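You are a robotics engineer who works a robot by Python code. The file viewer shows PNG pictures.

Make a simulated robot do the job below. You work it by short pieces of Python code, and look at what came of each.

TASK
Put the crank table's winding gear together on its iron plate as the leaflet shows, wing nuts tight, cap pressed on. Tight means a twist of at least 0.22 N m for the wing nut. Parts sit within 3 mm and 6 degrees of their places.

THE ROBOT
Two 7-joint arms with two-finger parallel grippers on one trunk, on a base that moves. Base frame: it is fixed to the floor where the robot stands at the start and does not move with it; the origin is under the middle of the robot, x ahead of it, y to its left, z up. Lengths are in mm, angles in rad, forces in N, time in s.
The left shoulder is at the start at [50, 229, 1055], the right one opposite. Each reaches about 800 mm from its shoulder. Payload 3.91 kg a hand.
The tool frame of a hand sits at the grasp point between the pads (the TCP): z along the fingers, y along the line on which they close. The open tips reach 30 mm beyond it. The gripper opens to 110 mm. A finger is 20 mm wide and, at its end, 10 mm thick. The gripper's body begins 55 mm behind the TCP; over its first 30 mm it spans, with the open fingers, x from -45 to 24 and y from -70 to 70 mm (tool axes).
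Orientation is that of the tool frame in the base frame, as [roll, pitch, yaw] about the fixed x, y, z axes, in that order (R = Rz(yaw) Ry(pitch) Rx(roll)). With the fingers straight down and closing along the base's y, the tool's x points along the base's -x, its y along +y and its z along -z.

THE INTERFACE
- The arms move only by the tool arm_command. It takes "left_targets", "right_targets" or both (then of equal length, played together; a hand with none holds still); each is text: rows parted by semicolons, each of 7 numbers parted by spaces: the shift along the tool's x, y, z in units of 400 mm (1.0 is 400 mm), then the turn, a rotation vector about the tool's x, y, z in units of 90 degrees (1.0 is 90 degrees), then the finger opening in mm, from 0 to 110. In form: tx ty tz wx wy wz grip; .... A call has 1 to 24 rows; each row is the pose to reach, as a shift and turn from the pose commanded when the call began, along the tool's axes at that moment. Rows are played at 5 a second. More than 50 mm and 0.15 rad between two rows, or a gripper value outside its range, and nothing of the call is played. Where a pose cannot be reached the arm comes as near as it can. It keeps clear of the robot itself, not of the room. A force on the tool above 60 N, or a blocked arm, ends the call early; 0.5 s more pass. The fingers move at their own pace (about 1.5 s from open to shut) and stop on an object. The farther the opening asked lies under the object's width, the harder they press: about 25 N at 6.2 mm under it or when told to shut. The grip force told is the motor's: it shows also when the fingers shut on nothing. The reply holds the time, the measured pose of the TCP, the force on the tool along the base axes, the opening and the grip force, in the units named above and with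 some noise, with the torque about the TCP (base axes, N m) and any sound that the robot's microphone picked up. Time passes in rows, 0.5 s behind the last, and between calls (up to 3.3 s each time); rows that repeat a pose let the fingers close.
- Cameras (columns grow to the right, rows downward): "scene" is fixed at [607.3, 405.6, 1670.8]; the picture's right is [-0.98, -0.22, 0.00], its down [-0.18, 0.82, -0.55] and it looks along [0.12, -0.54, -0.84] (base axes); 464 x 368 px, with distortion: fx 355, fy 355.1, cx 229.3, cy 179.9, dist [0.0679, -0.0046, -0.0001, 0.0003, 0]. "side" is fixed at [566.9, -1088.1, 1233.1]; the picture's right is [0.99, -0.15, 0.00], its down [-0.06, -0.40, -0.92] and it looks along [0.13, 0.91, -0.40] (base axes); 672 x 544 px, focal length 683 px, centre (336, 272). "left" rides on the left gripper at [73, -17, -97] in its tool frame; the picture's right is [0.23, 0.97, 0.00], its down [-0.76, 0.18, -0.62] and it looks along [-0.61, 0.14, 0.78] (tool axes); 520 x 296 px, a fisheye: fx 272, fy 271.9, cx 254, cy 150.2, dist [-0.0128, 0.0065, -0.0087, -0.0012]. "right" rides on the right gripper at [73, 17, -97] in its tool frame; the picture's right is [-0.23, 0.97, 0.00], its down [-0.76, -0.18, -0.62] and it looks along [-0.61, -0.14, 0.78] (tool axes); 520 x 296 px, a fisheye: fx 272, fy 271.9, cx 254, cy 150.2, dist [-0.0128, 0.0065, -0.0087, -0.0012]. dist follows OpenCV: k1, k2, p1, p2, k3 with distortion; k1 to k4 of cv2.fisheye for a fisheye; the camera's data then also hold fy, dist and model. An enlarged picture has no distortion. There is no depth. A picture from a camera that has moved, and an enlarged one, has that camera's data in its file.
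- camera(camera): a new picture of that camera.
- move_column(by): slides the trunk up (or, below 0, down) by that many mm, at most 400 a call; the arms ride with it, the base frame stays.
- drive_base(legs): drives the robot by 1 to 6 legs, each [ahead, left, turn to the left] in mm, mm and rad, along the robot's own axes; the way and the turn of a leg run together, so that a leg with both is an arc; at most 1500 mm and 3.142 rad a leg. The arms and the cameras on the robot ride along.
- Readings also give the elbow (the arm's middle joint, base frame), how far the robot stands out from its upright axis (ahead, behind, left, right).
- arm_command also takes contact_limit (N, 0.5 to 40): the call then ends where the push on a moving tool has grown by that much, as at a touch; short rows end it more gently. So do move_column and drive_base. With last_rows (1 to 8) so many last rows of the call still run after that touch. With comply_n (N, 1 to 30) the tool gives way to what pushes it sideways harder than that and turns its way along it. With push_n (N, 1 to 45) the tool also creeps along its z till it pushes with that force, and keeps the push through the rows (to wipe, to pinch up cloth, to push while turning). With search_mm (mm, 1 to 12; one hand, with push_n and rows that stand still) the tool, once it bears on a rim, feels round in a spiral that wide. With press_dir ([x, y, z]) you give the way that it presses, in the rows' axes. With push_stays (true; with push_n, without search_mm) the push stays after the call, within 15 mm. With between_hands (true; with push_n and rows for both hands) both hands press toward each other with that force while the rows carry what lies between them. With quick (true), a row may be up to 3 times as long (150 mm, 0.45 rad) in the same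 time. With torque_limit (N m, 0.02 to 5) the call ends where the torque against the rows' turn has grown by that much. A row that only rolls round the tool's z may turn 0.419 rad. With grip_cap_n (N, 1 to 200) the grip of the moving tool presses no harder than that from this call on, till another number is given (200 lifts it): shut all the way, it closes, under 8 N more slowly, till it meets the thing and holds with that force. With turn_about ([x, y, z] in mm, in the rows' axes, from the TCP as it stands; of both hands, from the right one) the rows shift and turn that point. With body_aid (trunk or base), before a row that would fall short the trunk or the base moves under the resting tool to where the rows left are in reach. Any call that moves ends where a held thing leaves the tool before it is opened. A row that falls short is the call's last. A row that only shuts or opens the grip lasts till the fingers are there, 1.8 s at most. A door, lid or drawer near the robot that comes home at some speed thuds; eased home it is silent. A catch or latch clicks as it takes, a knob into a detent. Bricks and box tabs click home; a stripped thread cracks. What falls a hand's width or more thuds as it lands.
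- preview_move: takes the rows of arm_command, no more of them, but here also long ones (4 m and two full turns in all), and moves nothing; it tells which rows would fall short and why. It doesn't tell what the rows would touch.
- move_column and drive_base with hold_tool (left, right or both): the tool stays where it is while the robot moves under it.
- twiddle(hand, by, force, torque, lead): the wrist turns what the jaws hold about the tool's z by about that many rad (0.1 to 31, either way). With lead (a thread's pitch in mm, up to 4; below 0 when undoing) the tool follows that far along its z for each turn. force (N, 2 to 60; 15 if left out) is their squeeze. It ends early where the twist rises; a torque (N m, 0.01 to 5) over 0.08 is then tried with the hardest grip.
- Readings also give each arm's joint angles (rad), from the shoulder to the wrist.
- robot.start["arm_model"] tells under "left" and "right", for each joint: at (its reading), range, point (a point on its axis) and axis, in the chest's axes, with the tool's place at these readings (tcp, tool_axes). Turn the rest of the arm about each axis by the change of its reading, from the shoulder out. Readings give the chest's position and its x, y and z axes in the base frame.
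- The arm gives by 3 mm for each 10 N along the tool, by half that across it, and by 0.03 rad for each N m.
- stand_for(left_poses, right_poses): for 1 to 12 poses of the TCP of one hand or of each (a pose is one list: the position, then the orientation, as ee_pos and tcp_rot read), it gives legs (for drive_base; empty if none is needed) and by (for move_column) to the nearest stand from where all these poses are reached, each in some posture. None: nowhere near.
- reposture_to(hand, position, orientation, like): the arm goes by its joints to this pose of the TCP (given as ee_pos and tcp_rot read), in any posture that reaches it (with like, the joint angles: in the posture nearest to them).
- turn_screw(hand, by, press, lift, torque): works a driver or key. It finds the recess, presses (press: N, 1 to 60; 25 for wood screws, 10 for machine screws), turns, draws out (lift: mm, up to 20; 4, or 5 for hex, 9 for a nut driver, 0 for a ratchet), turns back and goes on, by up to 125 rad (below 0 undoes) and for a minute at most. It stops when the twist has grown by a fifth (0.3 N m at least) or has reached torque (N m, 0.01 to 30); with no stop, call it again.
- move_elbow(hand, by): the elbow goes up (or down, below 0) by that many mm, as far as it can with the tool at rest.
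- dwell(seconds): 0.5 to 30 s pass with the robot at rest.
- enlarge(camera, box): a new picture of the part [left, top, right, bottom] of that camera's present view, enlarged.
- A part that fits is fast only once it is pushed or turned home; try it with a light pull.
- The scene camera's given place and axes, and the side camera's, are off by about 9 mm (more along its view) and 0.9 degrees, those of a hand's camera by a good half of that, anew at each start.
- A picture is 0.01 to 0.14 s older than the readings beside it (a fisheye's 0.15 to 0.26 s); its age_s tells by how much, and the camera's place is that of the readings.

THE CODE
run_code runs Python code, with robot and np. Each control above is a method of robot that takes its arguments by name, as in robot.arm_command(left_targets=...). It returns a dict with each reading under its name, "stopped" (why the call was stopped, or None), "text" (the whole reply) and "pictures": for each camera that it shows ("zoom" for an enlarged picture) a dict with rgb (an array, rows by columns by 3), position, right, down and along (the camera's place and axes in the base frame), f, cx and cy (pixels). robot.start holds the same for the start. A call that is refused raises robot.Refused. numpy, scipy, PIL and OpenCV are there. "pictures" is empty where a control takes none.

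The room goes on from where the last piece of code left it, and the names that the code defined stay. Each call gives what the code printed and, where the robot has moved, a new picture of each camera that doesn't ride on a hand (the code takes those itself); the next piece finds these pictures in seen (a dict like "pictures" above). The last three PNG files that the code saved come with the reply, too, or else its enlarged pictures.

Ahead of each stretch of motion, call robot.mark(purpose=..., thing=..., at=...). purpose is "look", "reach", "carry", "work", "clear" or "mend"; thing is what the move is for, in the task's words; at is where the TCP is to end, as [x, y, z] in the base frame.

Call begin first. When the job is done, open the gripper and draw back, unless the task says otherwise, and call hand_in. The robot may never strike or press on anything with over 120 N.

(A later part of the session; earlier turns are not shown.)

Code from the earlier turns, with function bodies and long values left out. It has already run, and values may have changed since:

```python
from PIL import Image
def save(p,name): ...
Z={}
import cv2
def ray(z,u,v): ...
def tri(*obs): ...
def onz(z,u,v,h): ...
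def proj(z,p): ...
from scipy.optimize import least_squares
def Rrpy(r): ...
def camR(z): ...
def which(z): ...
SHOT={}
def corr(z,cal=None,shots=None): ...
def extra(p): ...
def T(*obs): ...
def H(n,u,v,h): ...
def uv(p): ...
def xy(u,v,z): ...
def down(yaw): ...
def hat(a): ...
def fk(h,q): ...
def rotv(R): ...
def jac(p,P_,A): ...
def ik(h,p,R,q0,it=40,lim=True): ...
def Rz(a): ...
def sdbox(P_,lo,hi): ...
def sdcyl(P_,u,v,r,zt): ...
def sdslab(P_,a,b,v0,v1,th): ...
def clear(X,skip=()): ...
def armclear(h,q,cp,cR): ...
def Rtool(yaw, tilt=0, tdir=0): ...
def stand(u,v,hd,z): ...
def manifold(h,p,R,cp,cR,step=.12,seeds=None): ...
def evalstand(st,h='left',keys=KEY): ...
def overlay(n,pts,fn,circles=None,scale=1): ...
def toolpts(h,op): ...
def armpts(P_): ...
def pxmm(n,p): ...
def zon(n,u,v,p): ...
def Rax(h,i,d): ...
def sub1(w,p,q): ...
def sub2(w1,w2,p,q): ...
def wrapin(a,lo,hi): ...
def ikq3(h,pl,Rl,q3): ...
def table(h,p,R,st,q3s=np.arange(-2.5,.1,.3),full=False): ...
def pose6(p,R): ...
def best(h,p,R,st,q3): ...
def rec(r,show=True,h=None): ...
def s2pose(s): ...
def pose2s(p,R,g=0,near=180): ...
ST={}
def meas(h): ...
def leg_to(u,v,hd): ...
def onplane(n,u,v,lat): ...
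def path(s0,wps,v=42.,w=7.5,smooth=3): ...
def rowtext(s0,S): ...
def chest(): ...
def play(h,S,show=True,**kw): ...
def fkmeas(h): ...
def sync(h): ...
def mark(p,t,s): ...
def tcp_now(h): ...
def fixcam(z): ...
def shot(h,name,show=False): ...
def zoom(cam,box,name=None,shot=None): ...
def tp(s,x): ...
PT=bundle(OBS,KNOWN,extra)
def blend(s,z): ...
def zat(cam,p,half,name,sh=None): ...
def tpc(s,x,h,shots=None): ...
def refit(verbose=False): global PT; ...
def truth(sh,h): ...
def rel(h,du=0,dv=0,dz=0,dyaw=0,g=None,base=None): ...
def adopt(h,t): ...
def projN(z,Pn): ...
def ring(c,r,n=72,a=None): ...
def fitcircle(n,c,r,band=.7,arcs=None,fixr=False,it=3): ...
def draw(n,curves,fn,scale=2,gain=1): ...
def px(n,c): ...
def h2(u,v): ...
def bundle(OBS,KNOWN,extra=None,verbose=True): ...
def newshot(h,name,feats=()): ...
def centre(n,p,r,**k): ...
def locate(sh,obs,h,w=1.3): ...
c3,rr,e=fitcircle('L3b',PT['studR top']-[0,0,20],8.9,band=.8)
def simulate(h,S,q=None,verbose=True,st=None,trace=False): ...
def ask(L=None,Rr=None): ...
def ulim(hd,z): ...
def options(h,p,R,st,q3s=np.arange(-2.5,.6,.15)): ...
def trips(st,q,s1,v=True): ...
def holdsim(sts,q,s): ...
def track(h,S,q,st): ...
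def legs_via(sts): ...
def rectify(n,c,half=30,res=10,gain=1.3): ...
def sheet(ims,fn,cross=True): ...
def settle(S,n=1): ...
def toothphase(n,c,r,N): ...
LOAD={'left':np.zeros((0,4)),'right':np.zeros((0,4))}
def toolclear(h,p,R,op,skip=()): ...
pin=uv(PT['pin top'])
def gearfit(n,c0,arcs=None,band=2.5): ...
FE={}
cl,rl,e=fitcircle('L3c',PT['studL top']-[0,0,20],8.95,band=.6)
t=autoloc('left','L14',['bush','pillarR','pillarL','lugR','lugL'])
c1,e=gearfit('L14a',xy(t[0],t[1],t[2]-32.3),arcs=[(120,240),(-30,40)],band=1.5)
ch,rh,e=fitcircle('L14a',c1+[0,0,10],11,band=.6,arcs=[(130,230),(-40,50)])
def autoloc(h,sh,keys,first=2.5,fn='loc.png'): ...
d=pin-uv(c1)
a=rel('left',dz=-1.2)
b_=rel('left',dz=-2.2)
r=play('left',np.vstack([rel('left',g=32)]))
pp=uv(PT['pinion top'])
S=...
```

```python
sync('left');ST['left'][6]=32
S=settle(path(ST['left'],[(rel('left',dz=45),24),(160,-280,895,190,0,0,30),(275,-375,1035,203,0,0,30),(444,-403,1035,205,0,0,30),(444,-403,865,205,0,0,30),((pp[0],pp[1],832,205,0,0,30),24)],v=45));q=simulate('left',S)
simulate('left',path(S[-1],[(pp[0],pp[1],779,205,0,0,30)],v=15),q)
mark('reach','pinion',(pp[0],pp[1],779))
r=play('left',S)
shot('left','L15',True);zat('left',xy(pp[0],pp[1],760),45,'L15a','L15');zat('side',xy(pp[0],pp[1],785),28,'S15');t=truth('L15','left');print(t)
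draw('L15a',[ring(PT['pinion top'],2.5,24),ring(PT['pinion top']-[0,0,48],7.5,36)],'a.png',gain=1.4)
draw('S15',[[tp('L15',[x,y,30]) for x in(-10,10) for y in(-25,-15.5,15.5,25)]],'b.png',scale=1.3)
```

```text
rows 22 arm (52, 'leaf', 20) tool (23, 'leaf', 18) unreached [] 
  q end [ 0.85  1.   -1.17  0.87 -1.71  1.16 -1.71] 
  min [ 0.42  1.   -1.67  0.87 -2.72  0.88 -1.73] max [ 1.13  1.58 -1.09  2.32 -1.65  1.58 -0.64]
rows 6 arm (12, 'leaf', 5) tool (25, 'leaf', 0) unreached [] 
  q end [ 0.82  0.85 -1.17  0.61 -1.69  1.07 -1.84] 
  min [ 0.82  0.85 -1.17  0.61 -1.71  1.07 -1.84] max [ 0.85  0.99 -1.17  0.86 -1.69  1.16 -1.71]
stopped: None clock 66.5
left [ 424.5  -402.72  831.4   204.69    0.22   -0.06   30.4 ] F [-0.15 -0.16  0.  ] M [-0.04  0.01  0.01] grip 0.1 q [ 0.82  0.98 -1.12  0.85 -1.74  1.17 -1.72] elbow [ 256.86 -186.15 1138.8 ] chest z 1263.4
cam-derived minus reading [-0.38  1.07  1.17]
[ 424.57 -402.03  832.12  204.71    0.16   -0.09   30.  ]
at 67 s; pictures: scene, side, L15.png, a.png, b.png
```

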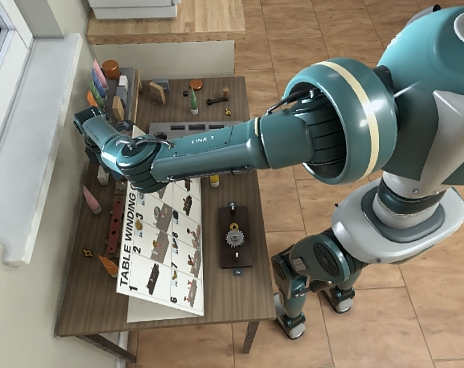

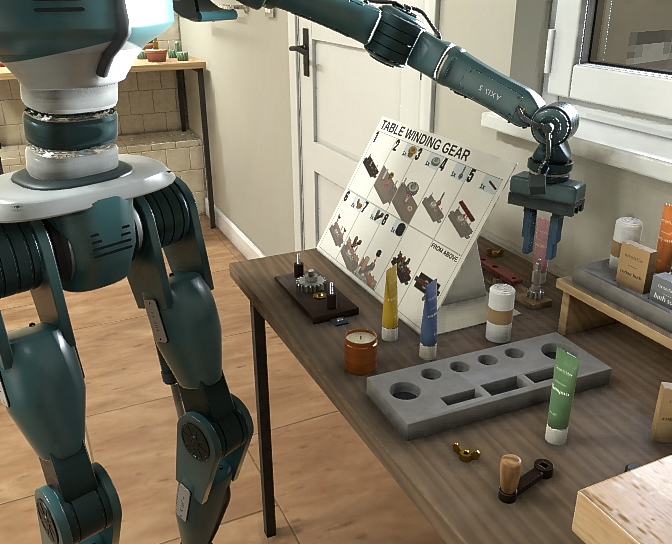

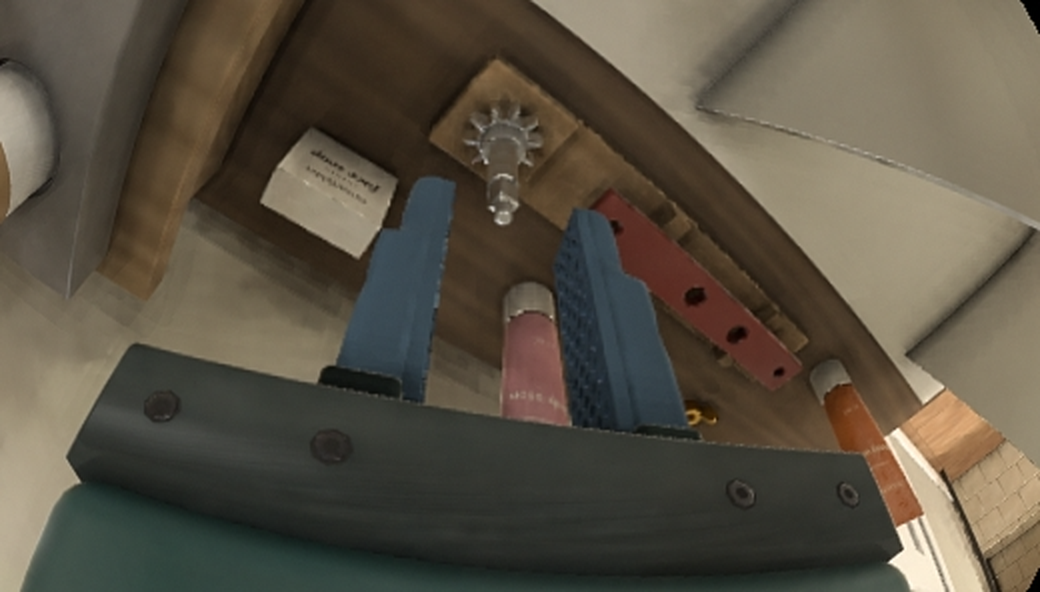

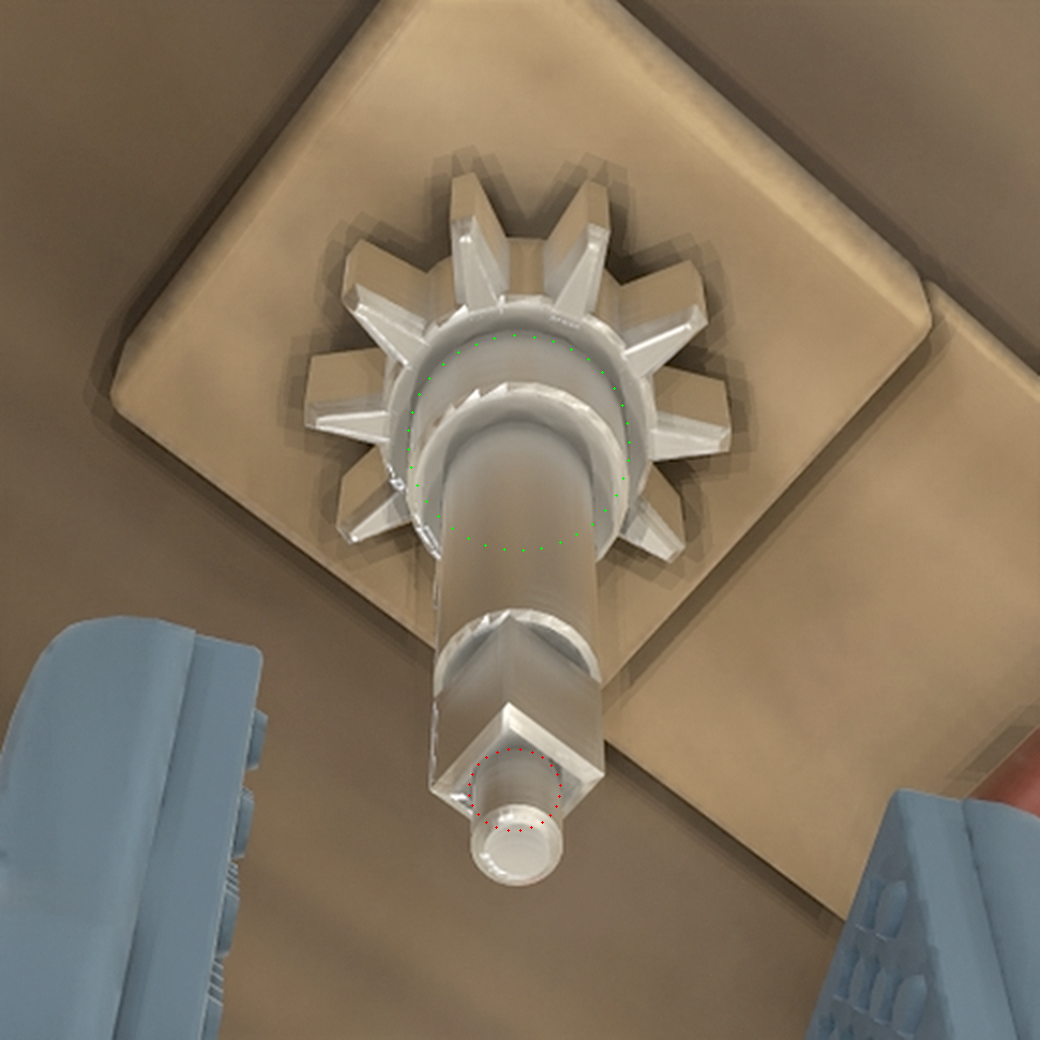

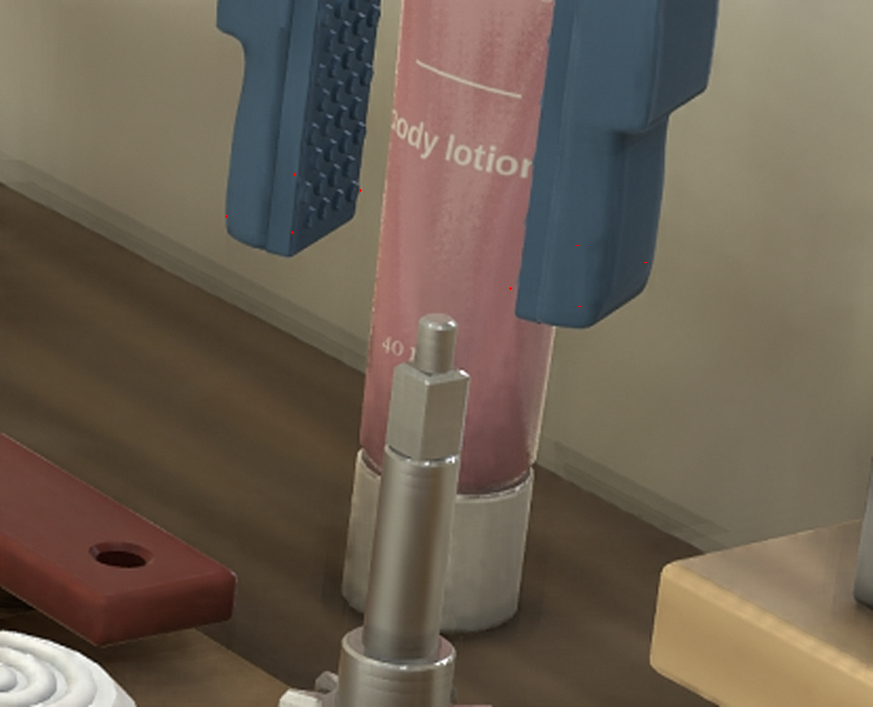

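```python
def axisfit(n,obs,p0):
    f=lambda p:np.concatenate([proj(corr(n),p-[0,0,dz])-[u,v] for u,v,dz in obs]);s=least_squares(f,p0);return s.x,s.fun
cc,rc,e=fitcircle('L15a',H('L15a',*h2(519,420),736),9.3,band=.7,arcs=[(130,300)]);print(rc,e)
top,e=axisfit('L15a',[h2(517,850)+(0,),h2(518,490)+(48.3,),px('L15a',cc)+(57.9,)],PT['pinion top']);print(uv(top),e,uv(top)-t[:3])
tb,e=T(('L15a',)+h2(517,850),('S15',438/1.3,318/1.3));print(uv(tb),e)
print('phase',toothphase('L15a',top-[0,0,57.9],12.5,10))
cp,cR=chest()
for c_,m_,q_ in options('left',*s2pose((pp[0],pp[1],781,205,0,0,30)),(-257,-189,-67.5,1263),np.array([-1.1,-1.4,-1.7,-2.0])):
    Q=track('left',[(pp[0],pp[1],z,205,0,0,30) for z in(800,815,832)],q_,(-257,-189,-67.5,1263))[0];print(round(c_),Q[-1],uv(cR@fk('left',Q[-1])[2][3]+cp))
```

```text
9.438113688255827 0.10560880080967058
[ 426.97 -401.6   794.32] [-0.51  0.09  1.09 -0.89 -0.48  0.81] [  2.41   0.42 -37.8 ]
[ 429.14 -399.61  789.03] [0.2, 0.2]
phase 17.30575990518165
12 [ 0.82  0.98 -1.1   0.85 -1.75  1.17 -1.72] [ 256.85 -183.93 1141.73]
16 [ 0.97  1.01 -1.42  0.85 -1.56  1.09 -1.71] [ 263.81 -190.89 1162.15]
20 [ 1.12  1.01 -1.74  0.85 -1.37  1.   -1.72] [ 268.04 -201.47 1181.29]
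23 [ 1.28  0.98 -2.07  0.85 -1.15  0.91 -1.76] [ 269.49 -216.25 1199.66]
at 67 s; pictures: none, as the robot has not moved
```

```python
r=rec(robot.move_elbow(hand='left',by=35),h='left')
g=rel('left',2.6,.6,-48.5,g=24)
S=np.vstack([settle(path(ST['left'],[(rel('left',2.6,.6,-14,g=26),14),(g,14)],smooth=2)),rel('left',g=1,base=g),rel('left',g=1,base=g)]);simulate('left',S)
r=play('left',S);print(r['left_opening'])
shot('left','L16');t=truth('L16','left');zat('left',xy(t[0],t[1],t[2]-30),55,'L16a','L16');zat('side',xy(pp[0],pp[1],765),28,'S16')
draw('L16a',[],'a.png',gain=1.4,scale=1.5);draw('S16',[],'b.png',scale=1)
```

```text
stopped: None clock 67.6
left [ 423.91 -402.24  831.9   204.8     0.12    0.02   30.4 ] F [ 0.21  0.36 -0.2 ] M [ 0.02 -0.02 -0.03] grip 0.1 q [ 1.08  1.02 -1.64  0.86 -1.44  1.03 -1.71] elbow [ 268.38 -194.91 1170.9 ] chest z 1259.7
rows 8 arm (21, 'leaf', 4) tool (27, 'leaf', 0) unreached [] 
  q end [ 0.97  0.86 -1.61  0.58 -1.35  0.98 -1.87] 
  min [ 0.97  0.86 -1.64  0.58 -1.43  0.98 -1.87] max [ 1.07  1.   -1.61  0.82 -1.35  1.03 -1.74]
stopped: None clock 69.9
left [ 428.55 -399.53  783.2   205.09   -0.07    0.01    9.1 ] F [0.12 0.07 0.1 ] M [ 0.01 -0.04 -0.03] grip 24.8 q [ 0.97  0.88 -1.6   0.62 -1.37  0.97 -1.84] elbow [ 252.06 -222.77 1134.7 ] chest z 1259.6
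9.1
cam-derived minus reading [0.36 0.47 1.09]
at 70 s; pictures: scene, side, a.png, b.png
```

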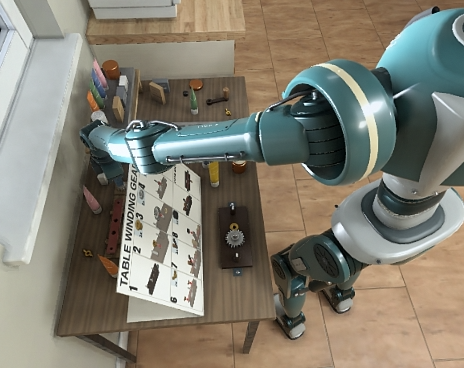

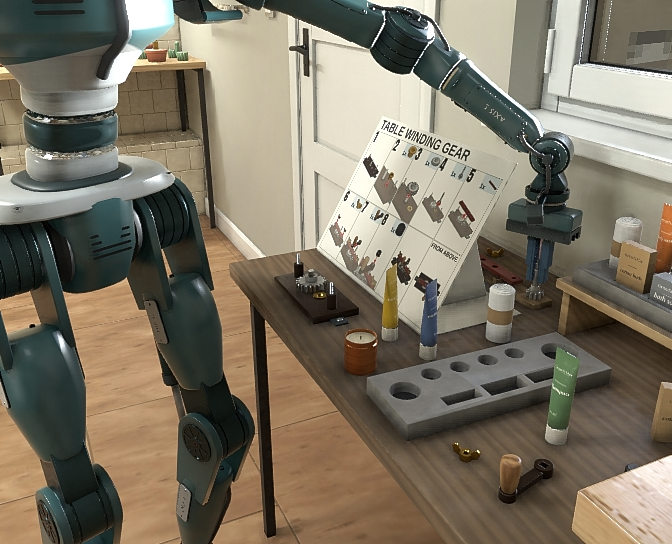

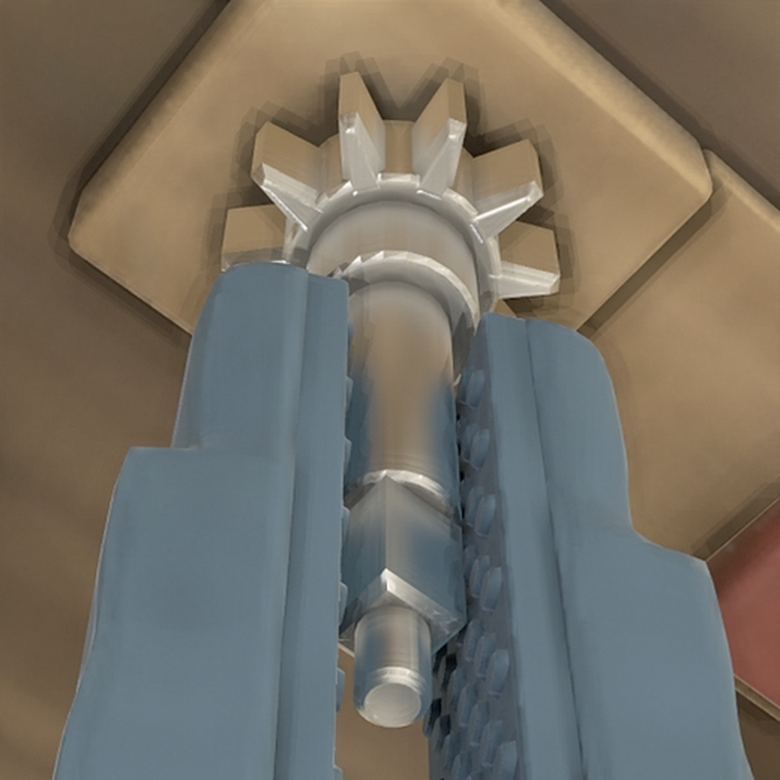

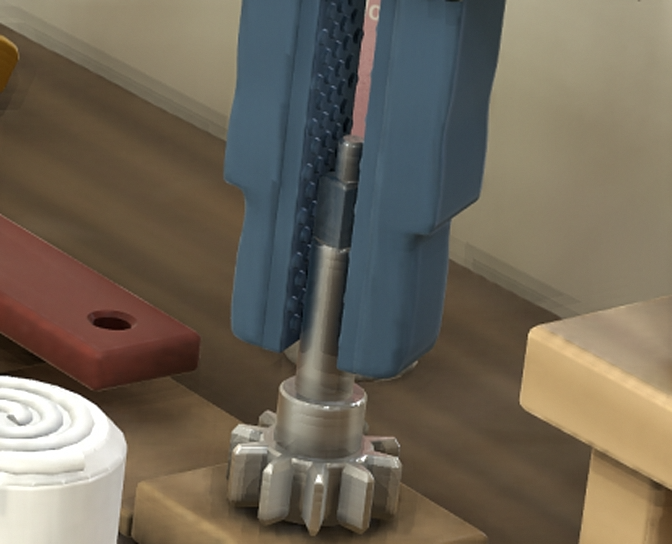

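```python
hole=uv(PT['hole'])
LOAD['left']=np.array([(10*np.cos(a),10*np.sin(a),52,6) for a in np.linspace(0,6.28,8)]+[(0,0,66,6)])
mark('carry','pinion',(hole[0],hole[1],785))
r=play('left',path(ST['left'],[(rel('left',dz=20),7)],smooth=2));print(r['left_opening'])
if not r['stopped'] and r['left_opening']>8:
    S=settle(path(ST['left'],[((444,-403,860,205,0,0,1),30),(444,-403,1078,205,0,0,1),(270,-375,1078,205,0,0,1),(160,-290,930,206,0,0,1),(hole[0],hole[1],858,206.3,0,0,1),((hole[0],hole[1],805,206.3,0,0,1),22)],v=44));q=simulate('left',S)
    r=play('left',S);print(r['left_opening'])
    shot('left','L17',True);zat('side',xy(89,-246,755),28,'S17');save(Z['S17'],'b.png')
```

```text
stopped: None clock 71.2
left [ 427.46 -400.77  804.8   205.09   -0.07    0.01    9.  ] F [-0.37 -0.2  -1.6 ] M [ 0.01 -0.01 -0.01] grip 25.2 q [ 1.01  0.94 -1.61  0.73 -1.41  1.   -1.78] elbow [ 259.55 -212.03 1153.  ] chest z 1259.7
9.0
rows 24 arm (43, 'leaf', 0) tool (25, 'leaf', 2) unreached [] 
  q end [ 0.94  1.28 -2.09  2.22 -2.58  0.92 -0.14] 
  min [ 0.94  0.95 -2.09  0.72 -2.58  0.92 -1.79] max [ 1.57  1.6  -1.54  2.39 -1.4   1.6  -0.14]
stopped: None clock 76.2
left [  88.39 -244.88  803.7   206.23   -0.07    0.01    9.  ] F [-0.5  -0.27 -0.7 ] M [ 0.01 -0.    0.04] grip 25.2 q [ 0.93  1.27 -2.08  2.22 -2.6   0.93 -0.13] elbow [ 273.1  -106.63 1187.5 ] chest z 1259.6
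9.0
cam-derived minus reading [-1.28  0.61  0.55]
at 76 s; pictures: scene, side, L17.png, b.png
```

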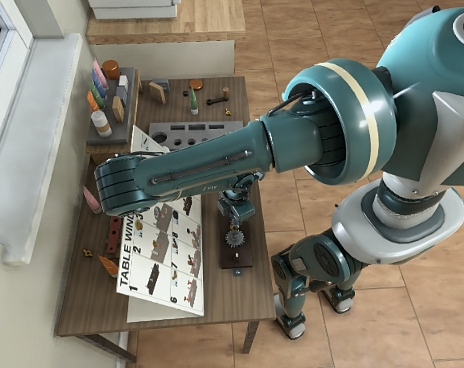

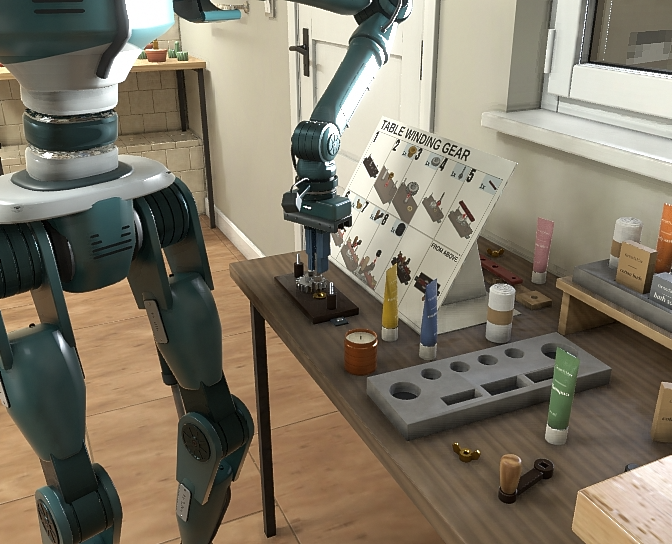

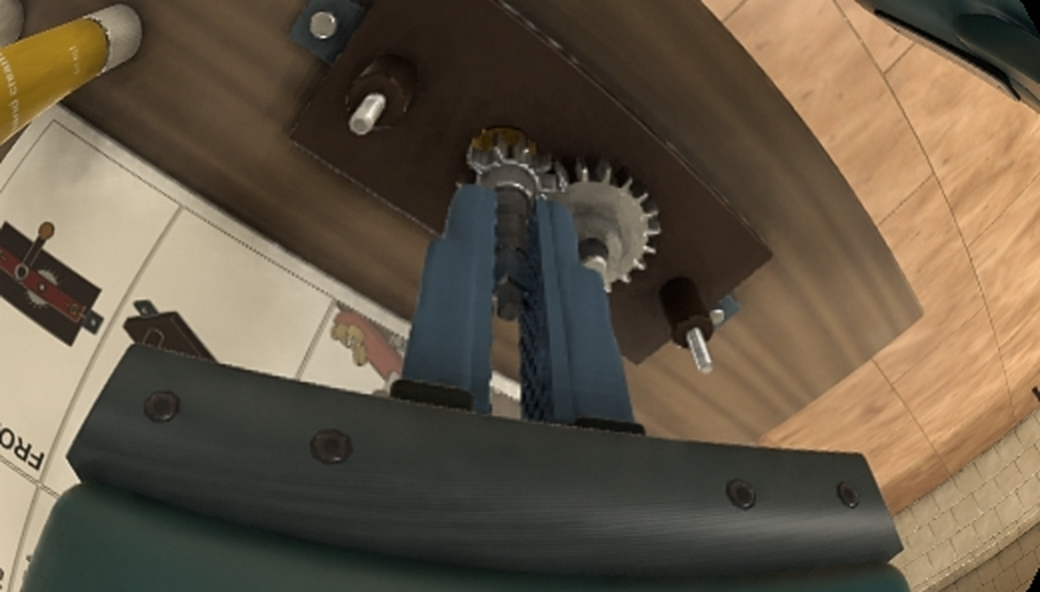

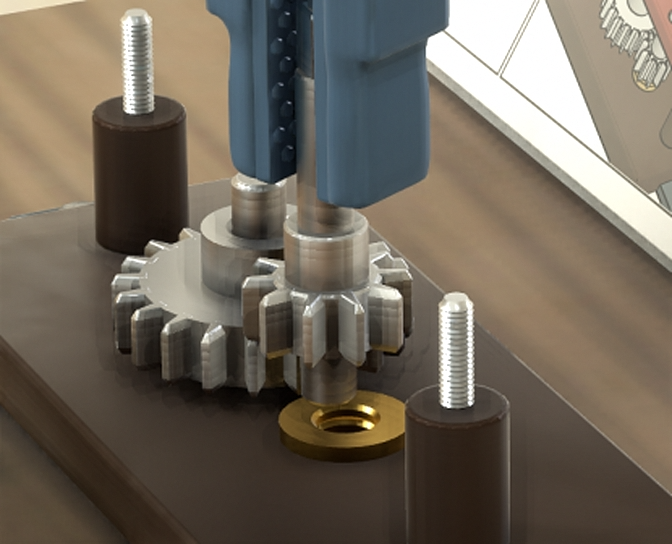

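```python
FE['gear']=(PT['pin top']-[0,0,19.3],22.5,[(60,230)])
t=autoloc('left','L17',['pillarR','lugR','pillarL']);print(t)
zat('left',xy(t[0],t[1],t[2]-45),43,'L17a','L17');zat('left',xy(89.7,-215,740),45,'L17g','L17')
c1,r1,e=fitcircle('L17g',FE['gear'][0],22.5,band=.8,arcs=[(60,230)]);print('gear',uv(c1),r1,e,toothphase('L17g',FE['gear'][0],25,20))
draw('L17a',[ring(*FE['bush'])],'a.png',gain=1.6)
sheet([rectify('L17g',FE['gear'][0],32,10,1.6)],'c.png')
```

```text
locate [-0.12 -0.03  0.15] [0.71 0.32 0.08] res px [-0.3 -0.1  0.3  0.1  0.1  0. ]
[  87.45 -245.08  803.71  206.17   -0.07   -0.06    1.  ]
gear [  89.74 -206.86  738.07] 22.375550126483464 0.04635018770217286 10.714041580369088
at 76 s; pictures: loc.png, a.png, c.png
```

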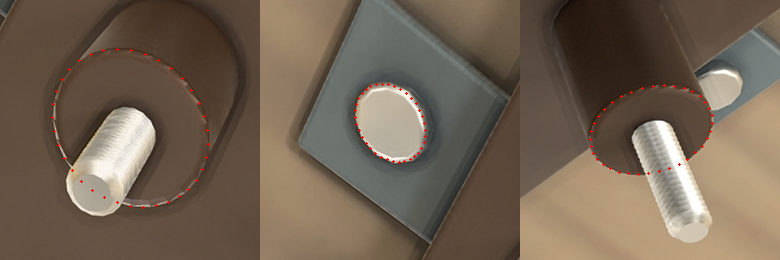

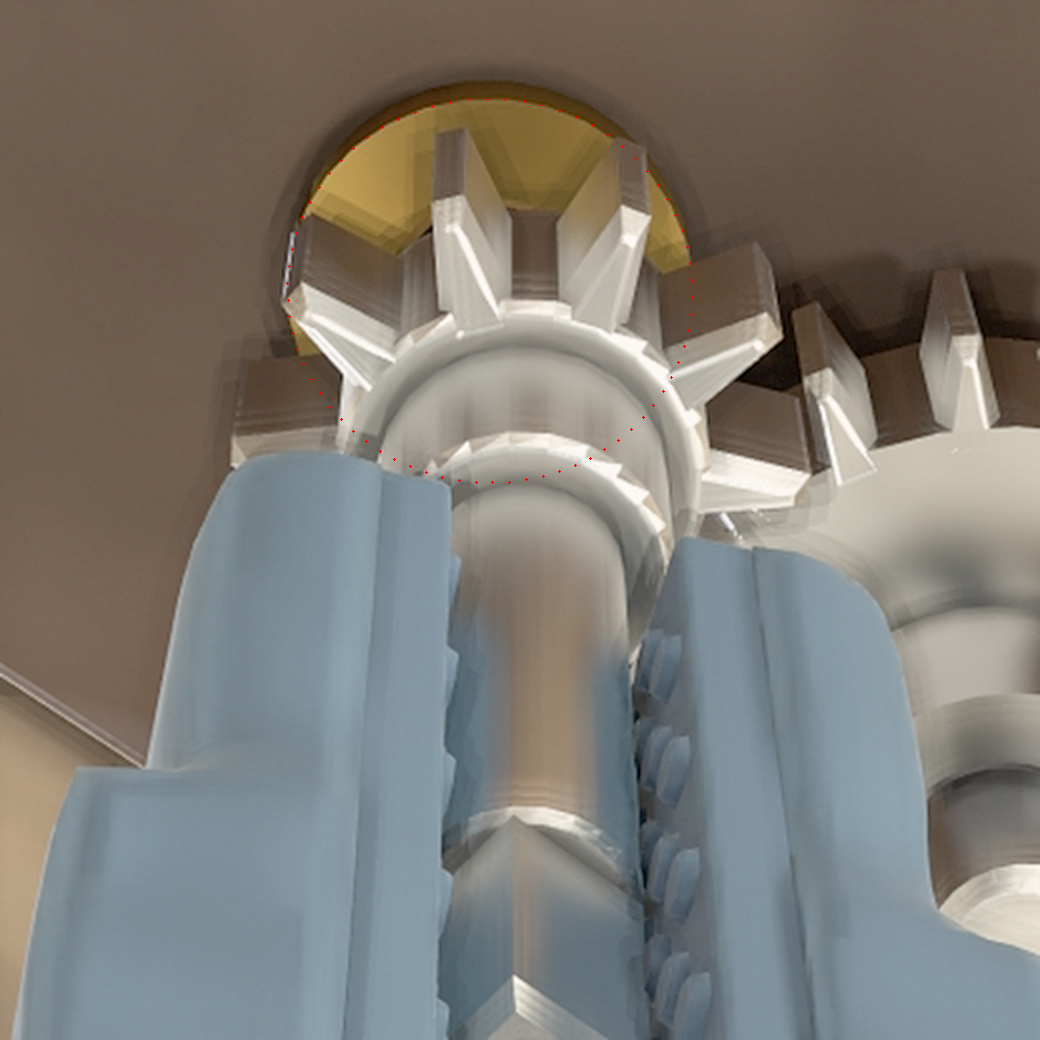

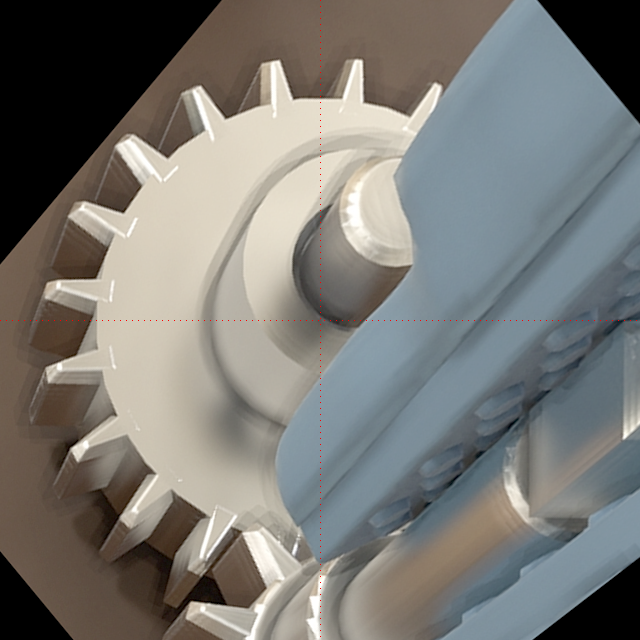

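```python
cc,rc,e=fitcircle('L17a',H('L17a',*h2(522,470),757),9.4,band=.6,arcs=[(140,290)],fixr=True);print(uv(cc),e)
p,e=T(('L17a',)+px('L17a',cc),('S17',326,275));print(uv(p),e,'phase',toothphase('L17a',p,12.5,10))
o,dr=ray(corr('S17'),328.5,393);print('stub',uv(H('S17',328.5,393,zon('S17',328.5,393,p))))
draw('S17',[ring(p,9.4),ring(p+[0,0,9.7],7.5),ring(p-[0,0,22.5],4.9),ring(*FE['bush'])],'b.png',scale=1.7)
print(hole-uv(p),uv(p)-t[:3])
```

```text
[  85.08 -246.55  757.  ] 0.08235219799610793
[  86.12 -245.88  754.8 ] [0.2, 0.2] phase 17.82626419135408
stub [  86.25 -245.93  731.9 ]
[  3.42   0.39 -31.68] [ -1.33  -0.8  -48.91]
at 76 s; pictures: b.png
```

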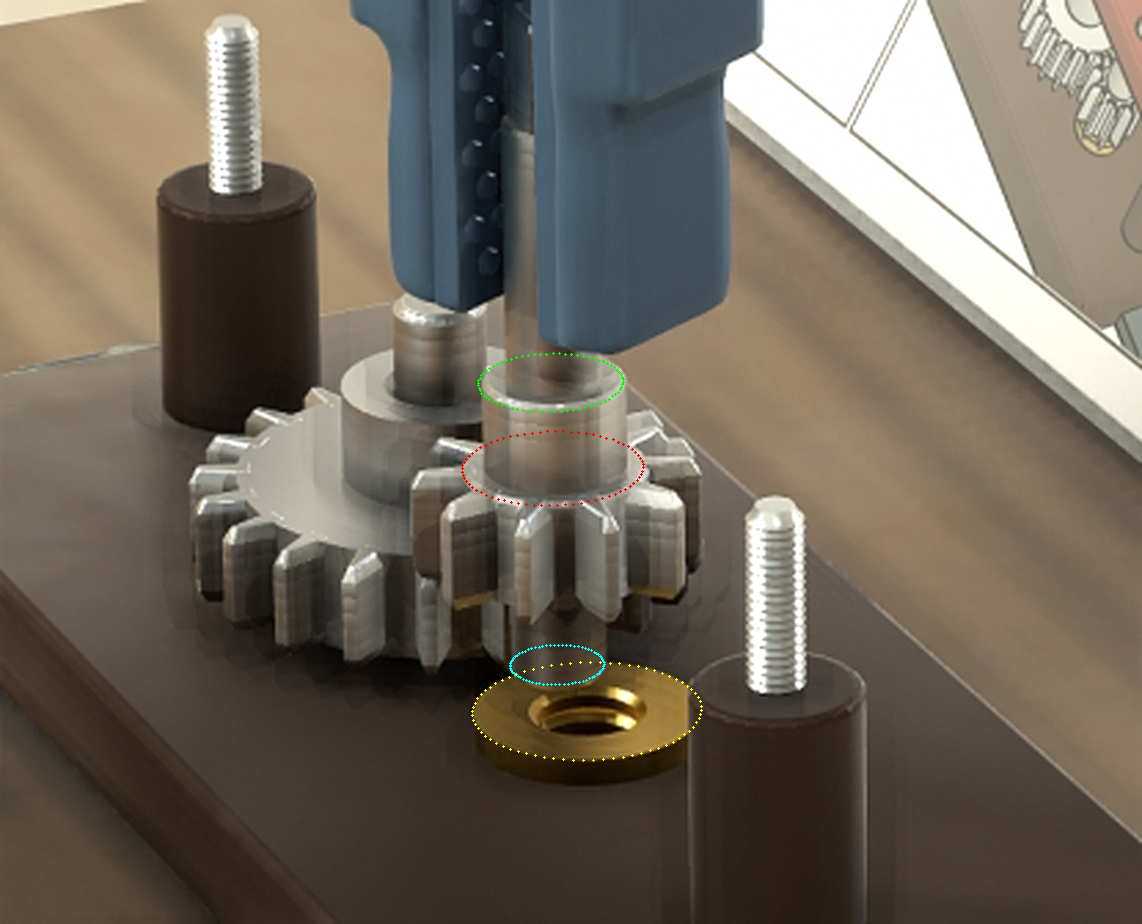

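```python
a=rel('left',3.2,.3,-2.5);b_=rel('left',3.2,.3,-19.5)
r=play('left',np.vstack([a,a,path(a,[(b_,3)],smooth=1),b_]),contact_limit=7);print(r['left_opening'],fkmeas('left'))
zat('side',xy(89,-246,750),28,'S18');draw('S18',[ring(PT['hole']+[0,0,15],9.4),ring(PT['hole']+[0,0,25],7.5)],'b.png',scale=1.7)
```

```text
stopped: None clock 78.2
left [  91.62 -244.16  786.3   206.23   -0.09    0.06    9.  ] F [ 1.16 -0.65  4.8 ] M [-0.    0.03 -0.01] grip 25.1 q [ 0.9   1.24 -2.08  2.16 -2.62  0.89 -0.12] elbow [ 270.41 -114.8  1178.3 ] chest z 1259.7
9.0 [  91.8  -245.04  785.99  206.17   -0.17    0.03    9.  ]
at 78 s; pictures: scene, side, b.png
```

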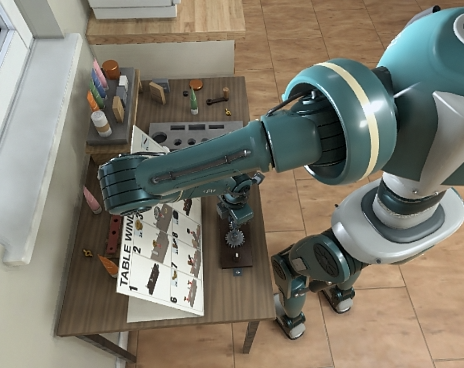

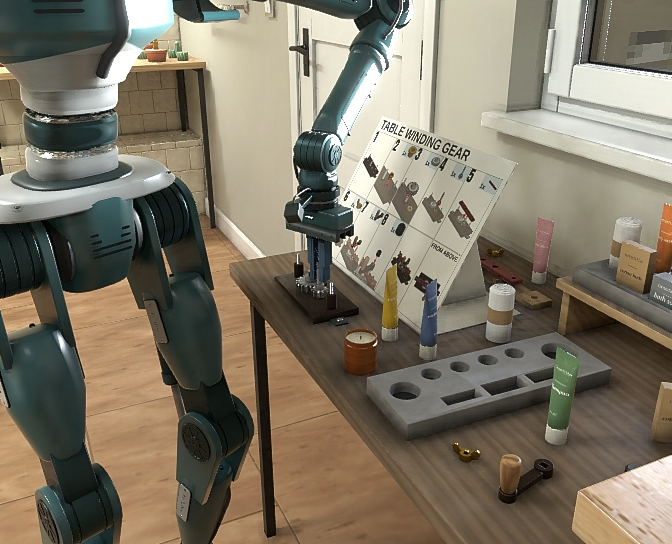

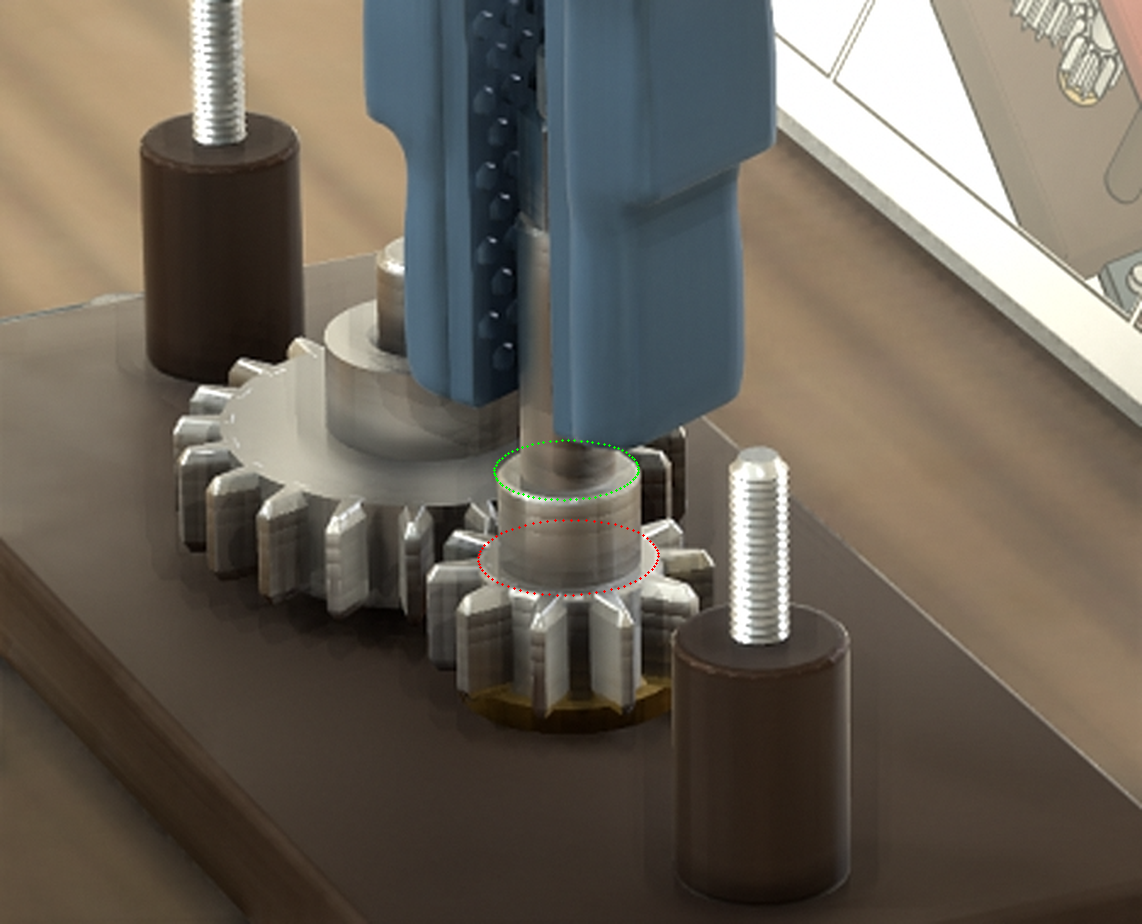

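```python
LOAD['left']=np.zeros((0,4));mark('clear','pinion',rel('left',dz=55))
r=play('left',np.vstack([rel('left',dz=1.2,g=22)]))
sync('left');ST['left'][6]=22
bm=np.array([429.5,-270.5])
S=settle(path(ST['left'],[(rel('left',dz=55,g=30),26),(160,-275,900,220,0,0,38),(275,-275,1035,248,0,0,40),(428,-270,1035,268,0,0,40),(428,-270,850,268,0,0,40),((bm[0],bm[1],787,268,0,0,40),24)],v=45));q=simulate('left',S)
simulate('left',path(S[-1],[(bm[0],bm[1],756,268,0,0,36)],v=15),q)
```

```text
stopped: None clock 79.1
left [  90.78 -244.54  787.5   206.23    0.01    0.11   21.8 ] F [ 0.62 -0.39 -0.1 ] M [ 0.01 -0.   -0.04] grip 0.0 q [ 0.9   1.24 -2.08  2.16 -2.61  0.89 -0.12] elbow [ 268.48 -114.97 1180.5 ] chest z 1259.6
rows 22 arm (38, 'leaf', 20) tool (26, 'leaf', 9) unreached [] 
  q end [ 1.01  1.24 -1.9   1.03 -1.21  0.75 -0.77] 
  min [ 0.91  1.24 -2.08  1.03 -2.61  0.75 -0.77] max [ 1.46  1.81 -1.58  2.34 -1.21  1.45 -0.13]
rows 5 arm (19, 'leaf', 4) tool (21, 'pink', 2) unreached [] 
  q end [ 0.92  1.15 -1.88  0.9  -1.11  0.71 -0.85] 
  min [ 0.92  1.15 -1.9   0.9  -1.2   0.71 -0.85] max [ 1.01  1.24 -1.88  1.02 -1.11  0.74 -0.77]
at 79 s; pictures: scene, side
```

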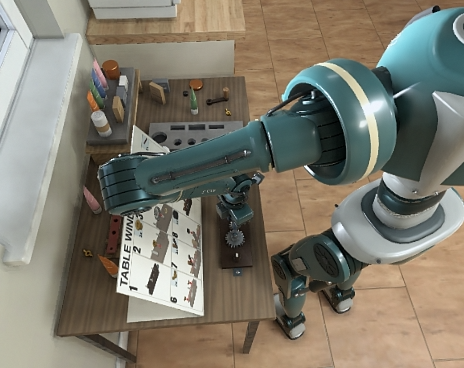

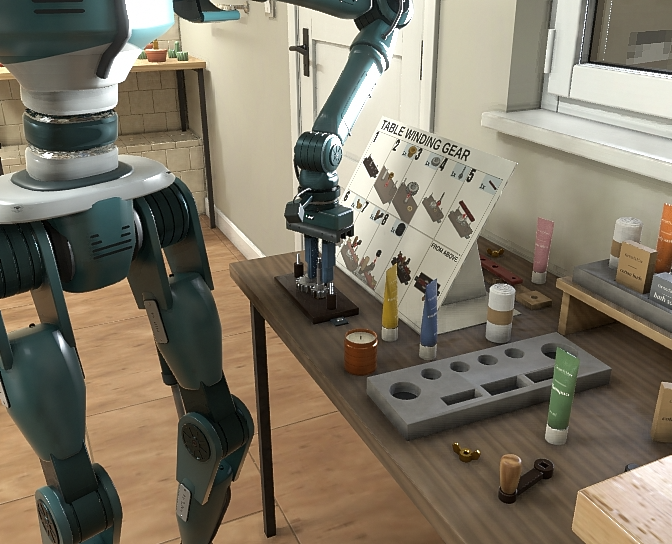

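```python
mark('reach','bridge',(bm[0],bm[1],756))
r=play('left',S)
shot('left','L18',True);zat('left',xy(429,-262,733),65,'L18a','L18');t=truth('L18','left');print(t)
zat('side',xy(429,-280,750),40,'S19')
draw('L18a',[ring(PT['bridge h3'],6.2),ring(PT['bridge h2'],6.2)],'a.png',gain=1.6)
draw('S19',[[tp('L18',[x,y,30]) for x in(-10,10) for y in(-30,-20.5,20.5,30)]],'b.png',scale=1.3)
```

```text
stopped: None clock 84.0
left [ 430.94 -269.43  786.2   268.      0.21   -0.01   39.4 ] F [ 0.36 -0.21  0.1 ] M [-0.   -0.01  0.02] grip 0.1 q [ 1.01  1.24 -1.91  1.02 -1.2   0.75 -0.78] elbow [ 275.5  -129.19 1189.4 ] chest z 1259.6
cam-derived minus reading [-1.21  1.15  1.13]
[ 430.16 -268.72  786.84  268.01    0.2    -0.03   40.  ]
at 84 s; pictures: scene, side, L18.png, a.png, b.png
```

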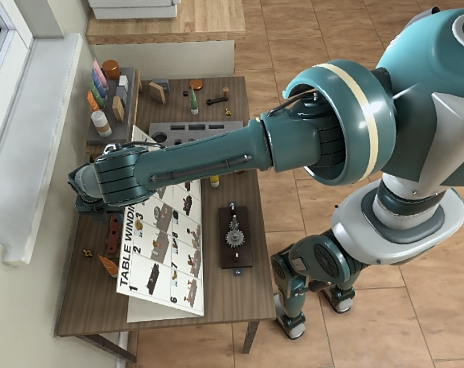

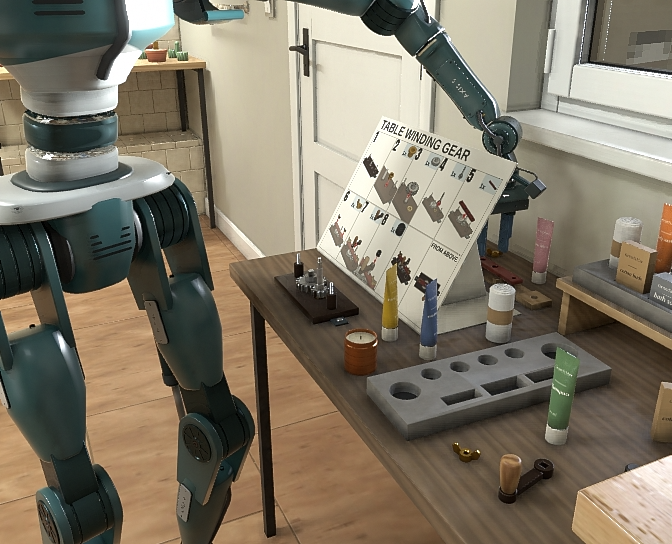

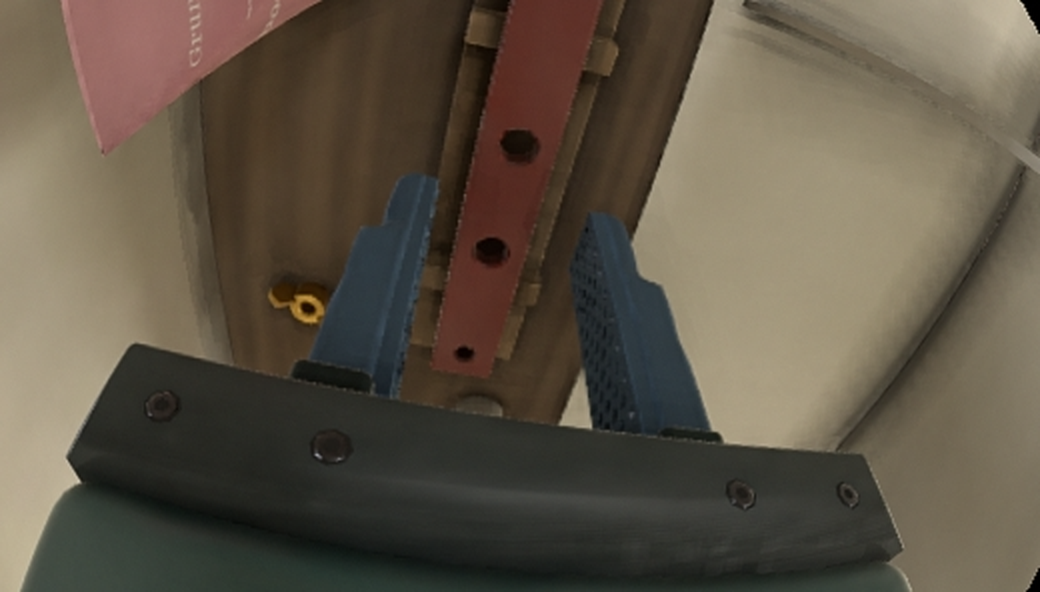

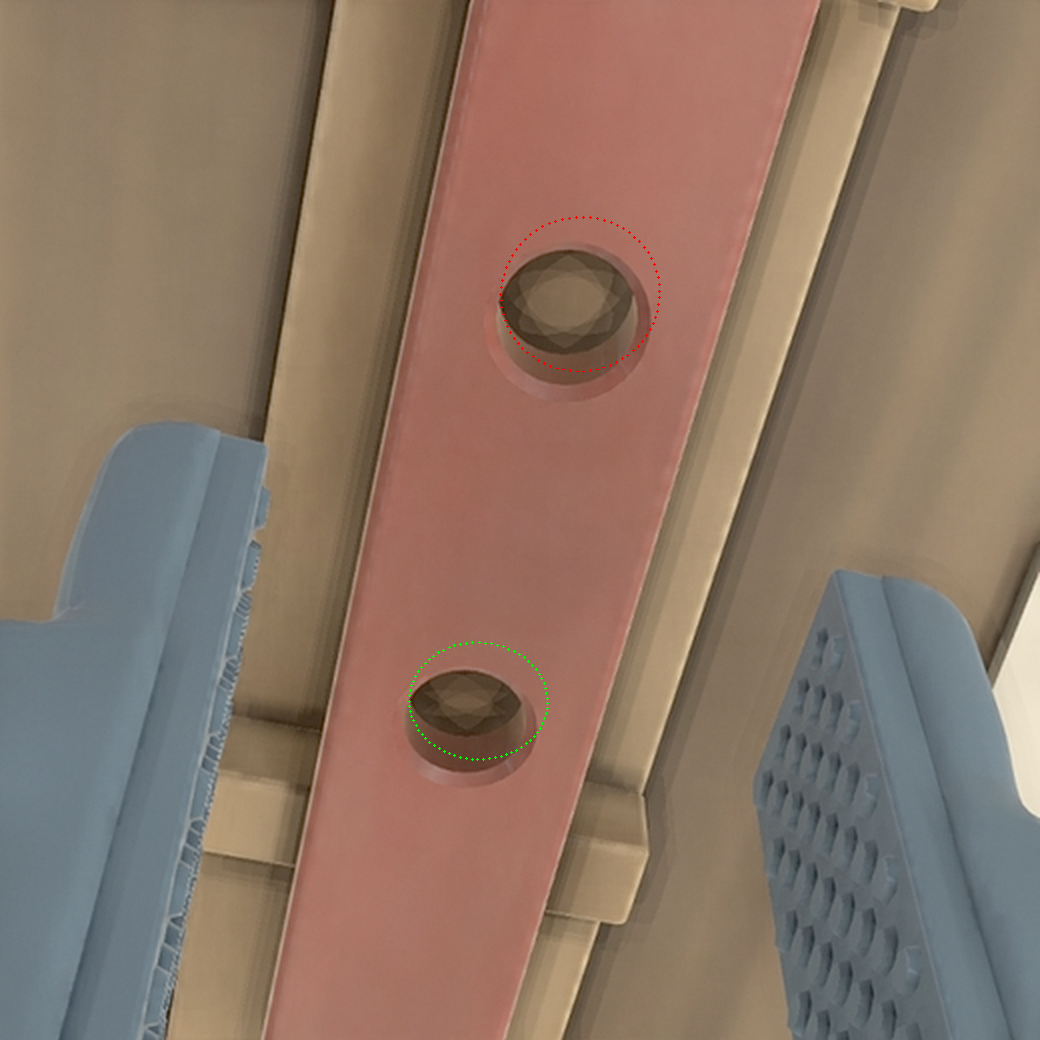

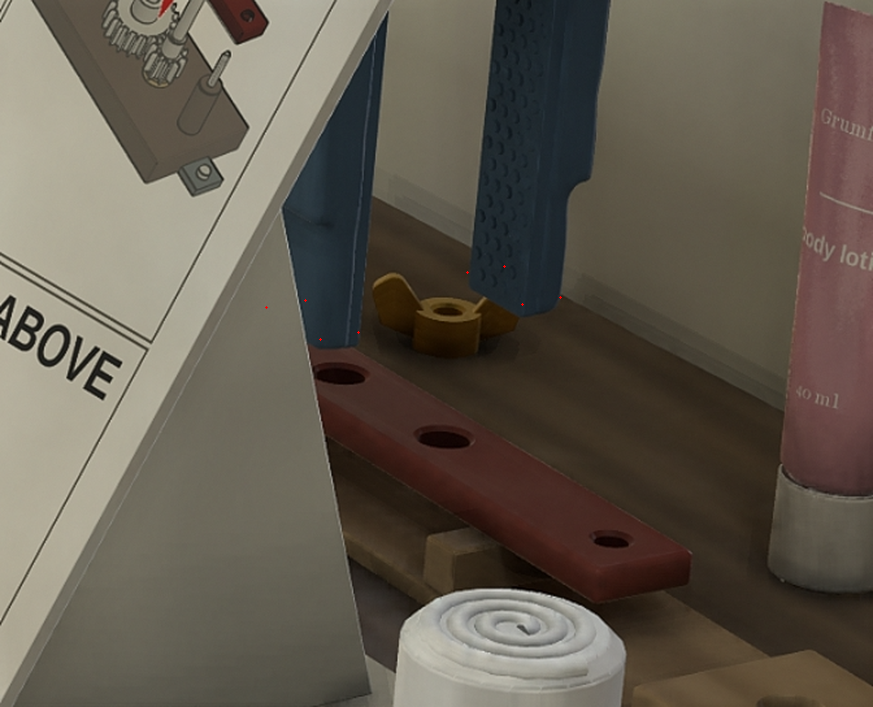

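```python
pl=np.array([uv(PT[k]) for k in('studL top','pin top','hole','studR top')]);pl[0,:2]=(pl[0,:2]+uv(FE['pillarL'][0])[:2])/2
print(pl,np.linalg.norm(np.diff(pl[:,:2],axis=0),axis=1))
zat('left',xy(431,-205,733),43,'L18b','L18')
hs=[]
for n,c0,r0 in(('L18a',H('L18a',*h2(567,322),734.5),6.4),('L18a',H('L18a',*h2(471,729),734.5),6.4),('L18b',onz(corr('L18'),232,176.3,734.5),4.3)):
    c,rr,e=fitcircle(n,c0,r0,band=.5,arcs=[(-20,200)]);hs.append((n,)+px(n,c));print(uv(c),rr,e)
def barfit(obs,offs,x0):
    def f(x): return np.concatenate([proj(corr(n),xy(x[0]+o*np.cos(np.radians(x[3])),x[1]+o*np.sin(np.radians(x[3])),x[2]))-[u,v] for(n,u,v),o in zip(obs,offs)])
    s=least_squares(f,x0);return s.x,s.fun
OFF=[-72,-14.2,24.6,72]
b,e=barfit(hs,OFF[1:],[429,-270,733,88]);print(b,e,b[:3]-t[:3])
e1=uv(H('L18a',*h2(398,380),b[2]));e2=uv(H('L18a',*h2(712,380),b[2]));print(e1,e2)
```

```text
[[  88.92 -149.09  768.66]
 [  89.71 -206.65  757.37]
 [  89.54 -245.49  723.12]
 [  90.32 -292.86  768.78]] [57.57 38.84 47.37]
[ 429.6 -282.8  734.5] 6.460587515654013 0.0380368292185643
[ 430.36 -243.9   734.5 ] 5.956476922934532 0.08448915506860921
[ 432.37 -197.84  734.5 ] 3.631221639390822 0.025061775010376167
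[ 429.7  -267.61  732.41   88.09] [ 0.73  1.11 -1.52 -2.6   0.5   0.97] [ -0.46   1.1  -54.43]
[ 441.67 -274.72  732.41] [ 416.99 -279.67  732.41]
at 84 s; pictures: 337_zoom.png
```

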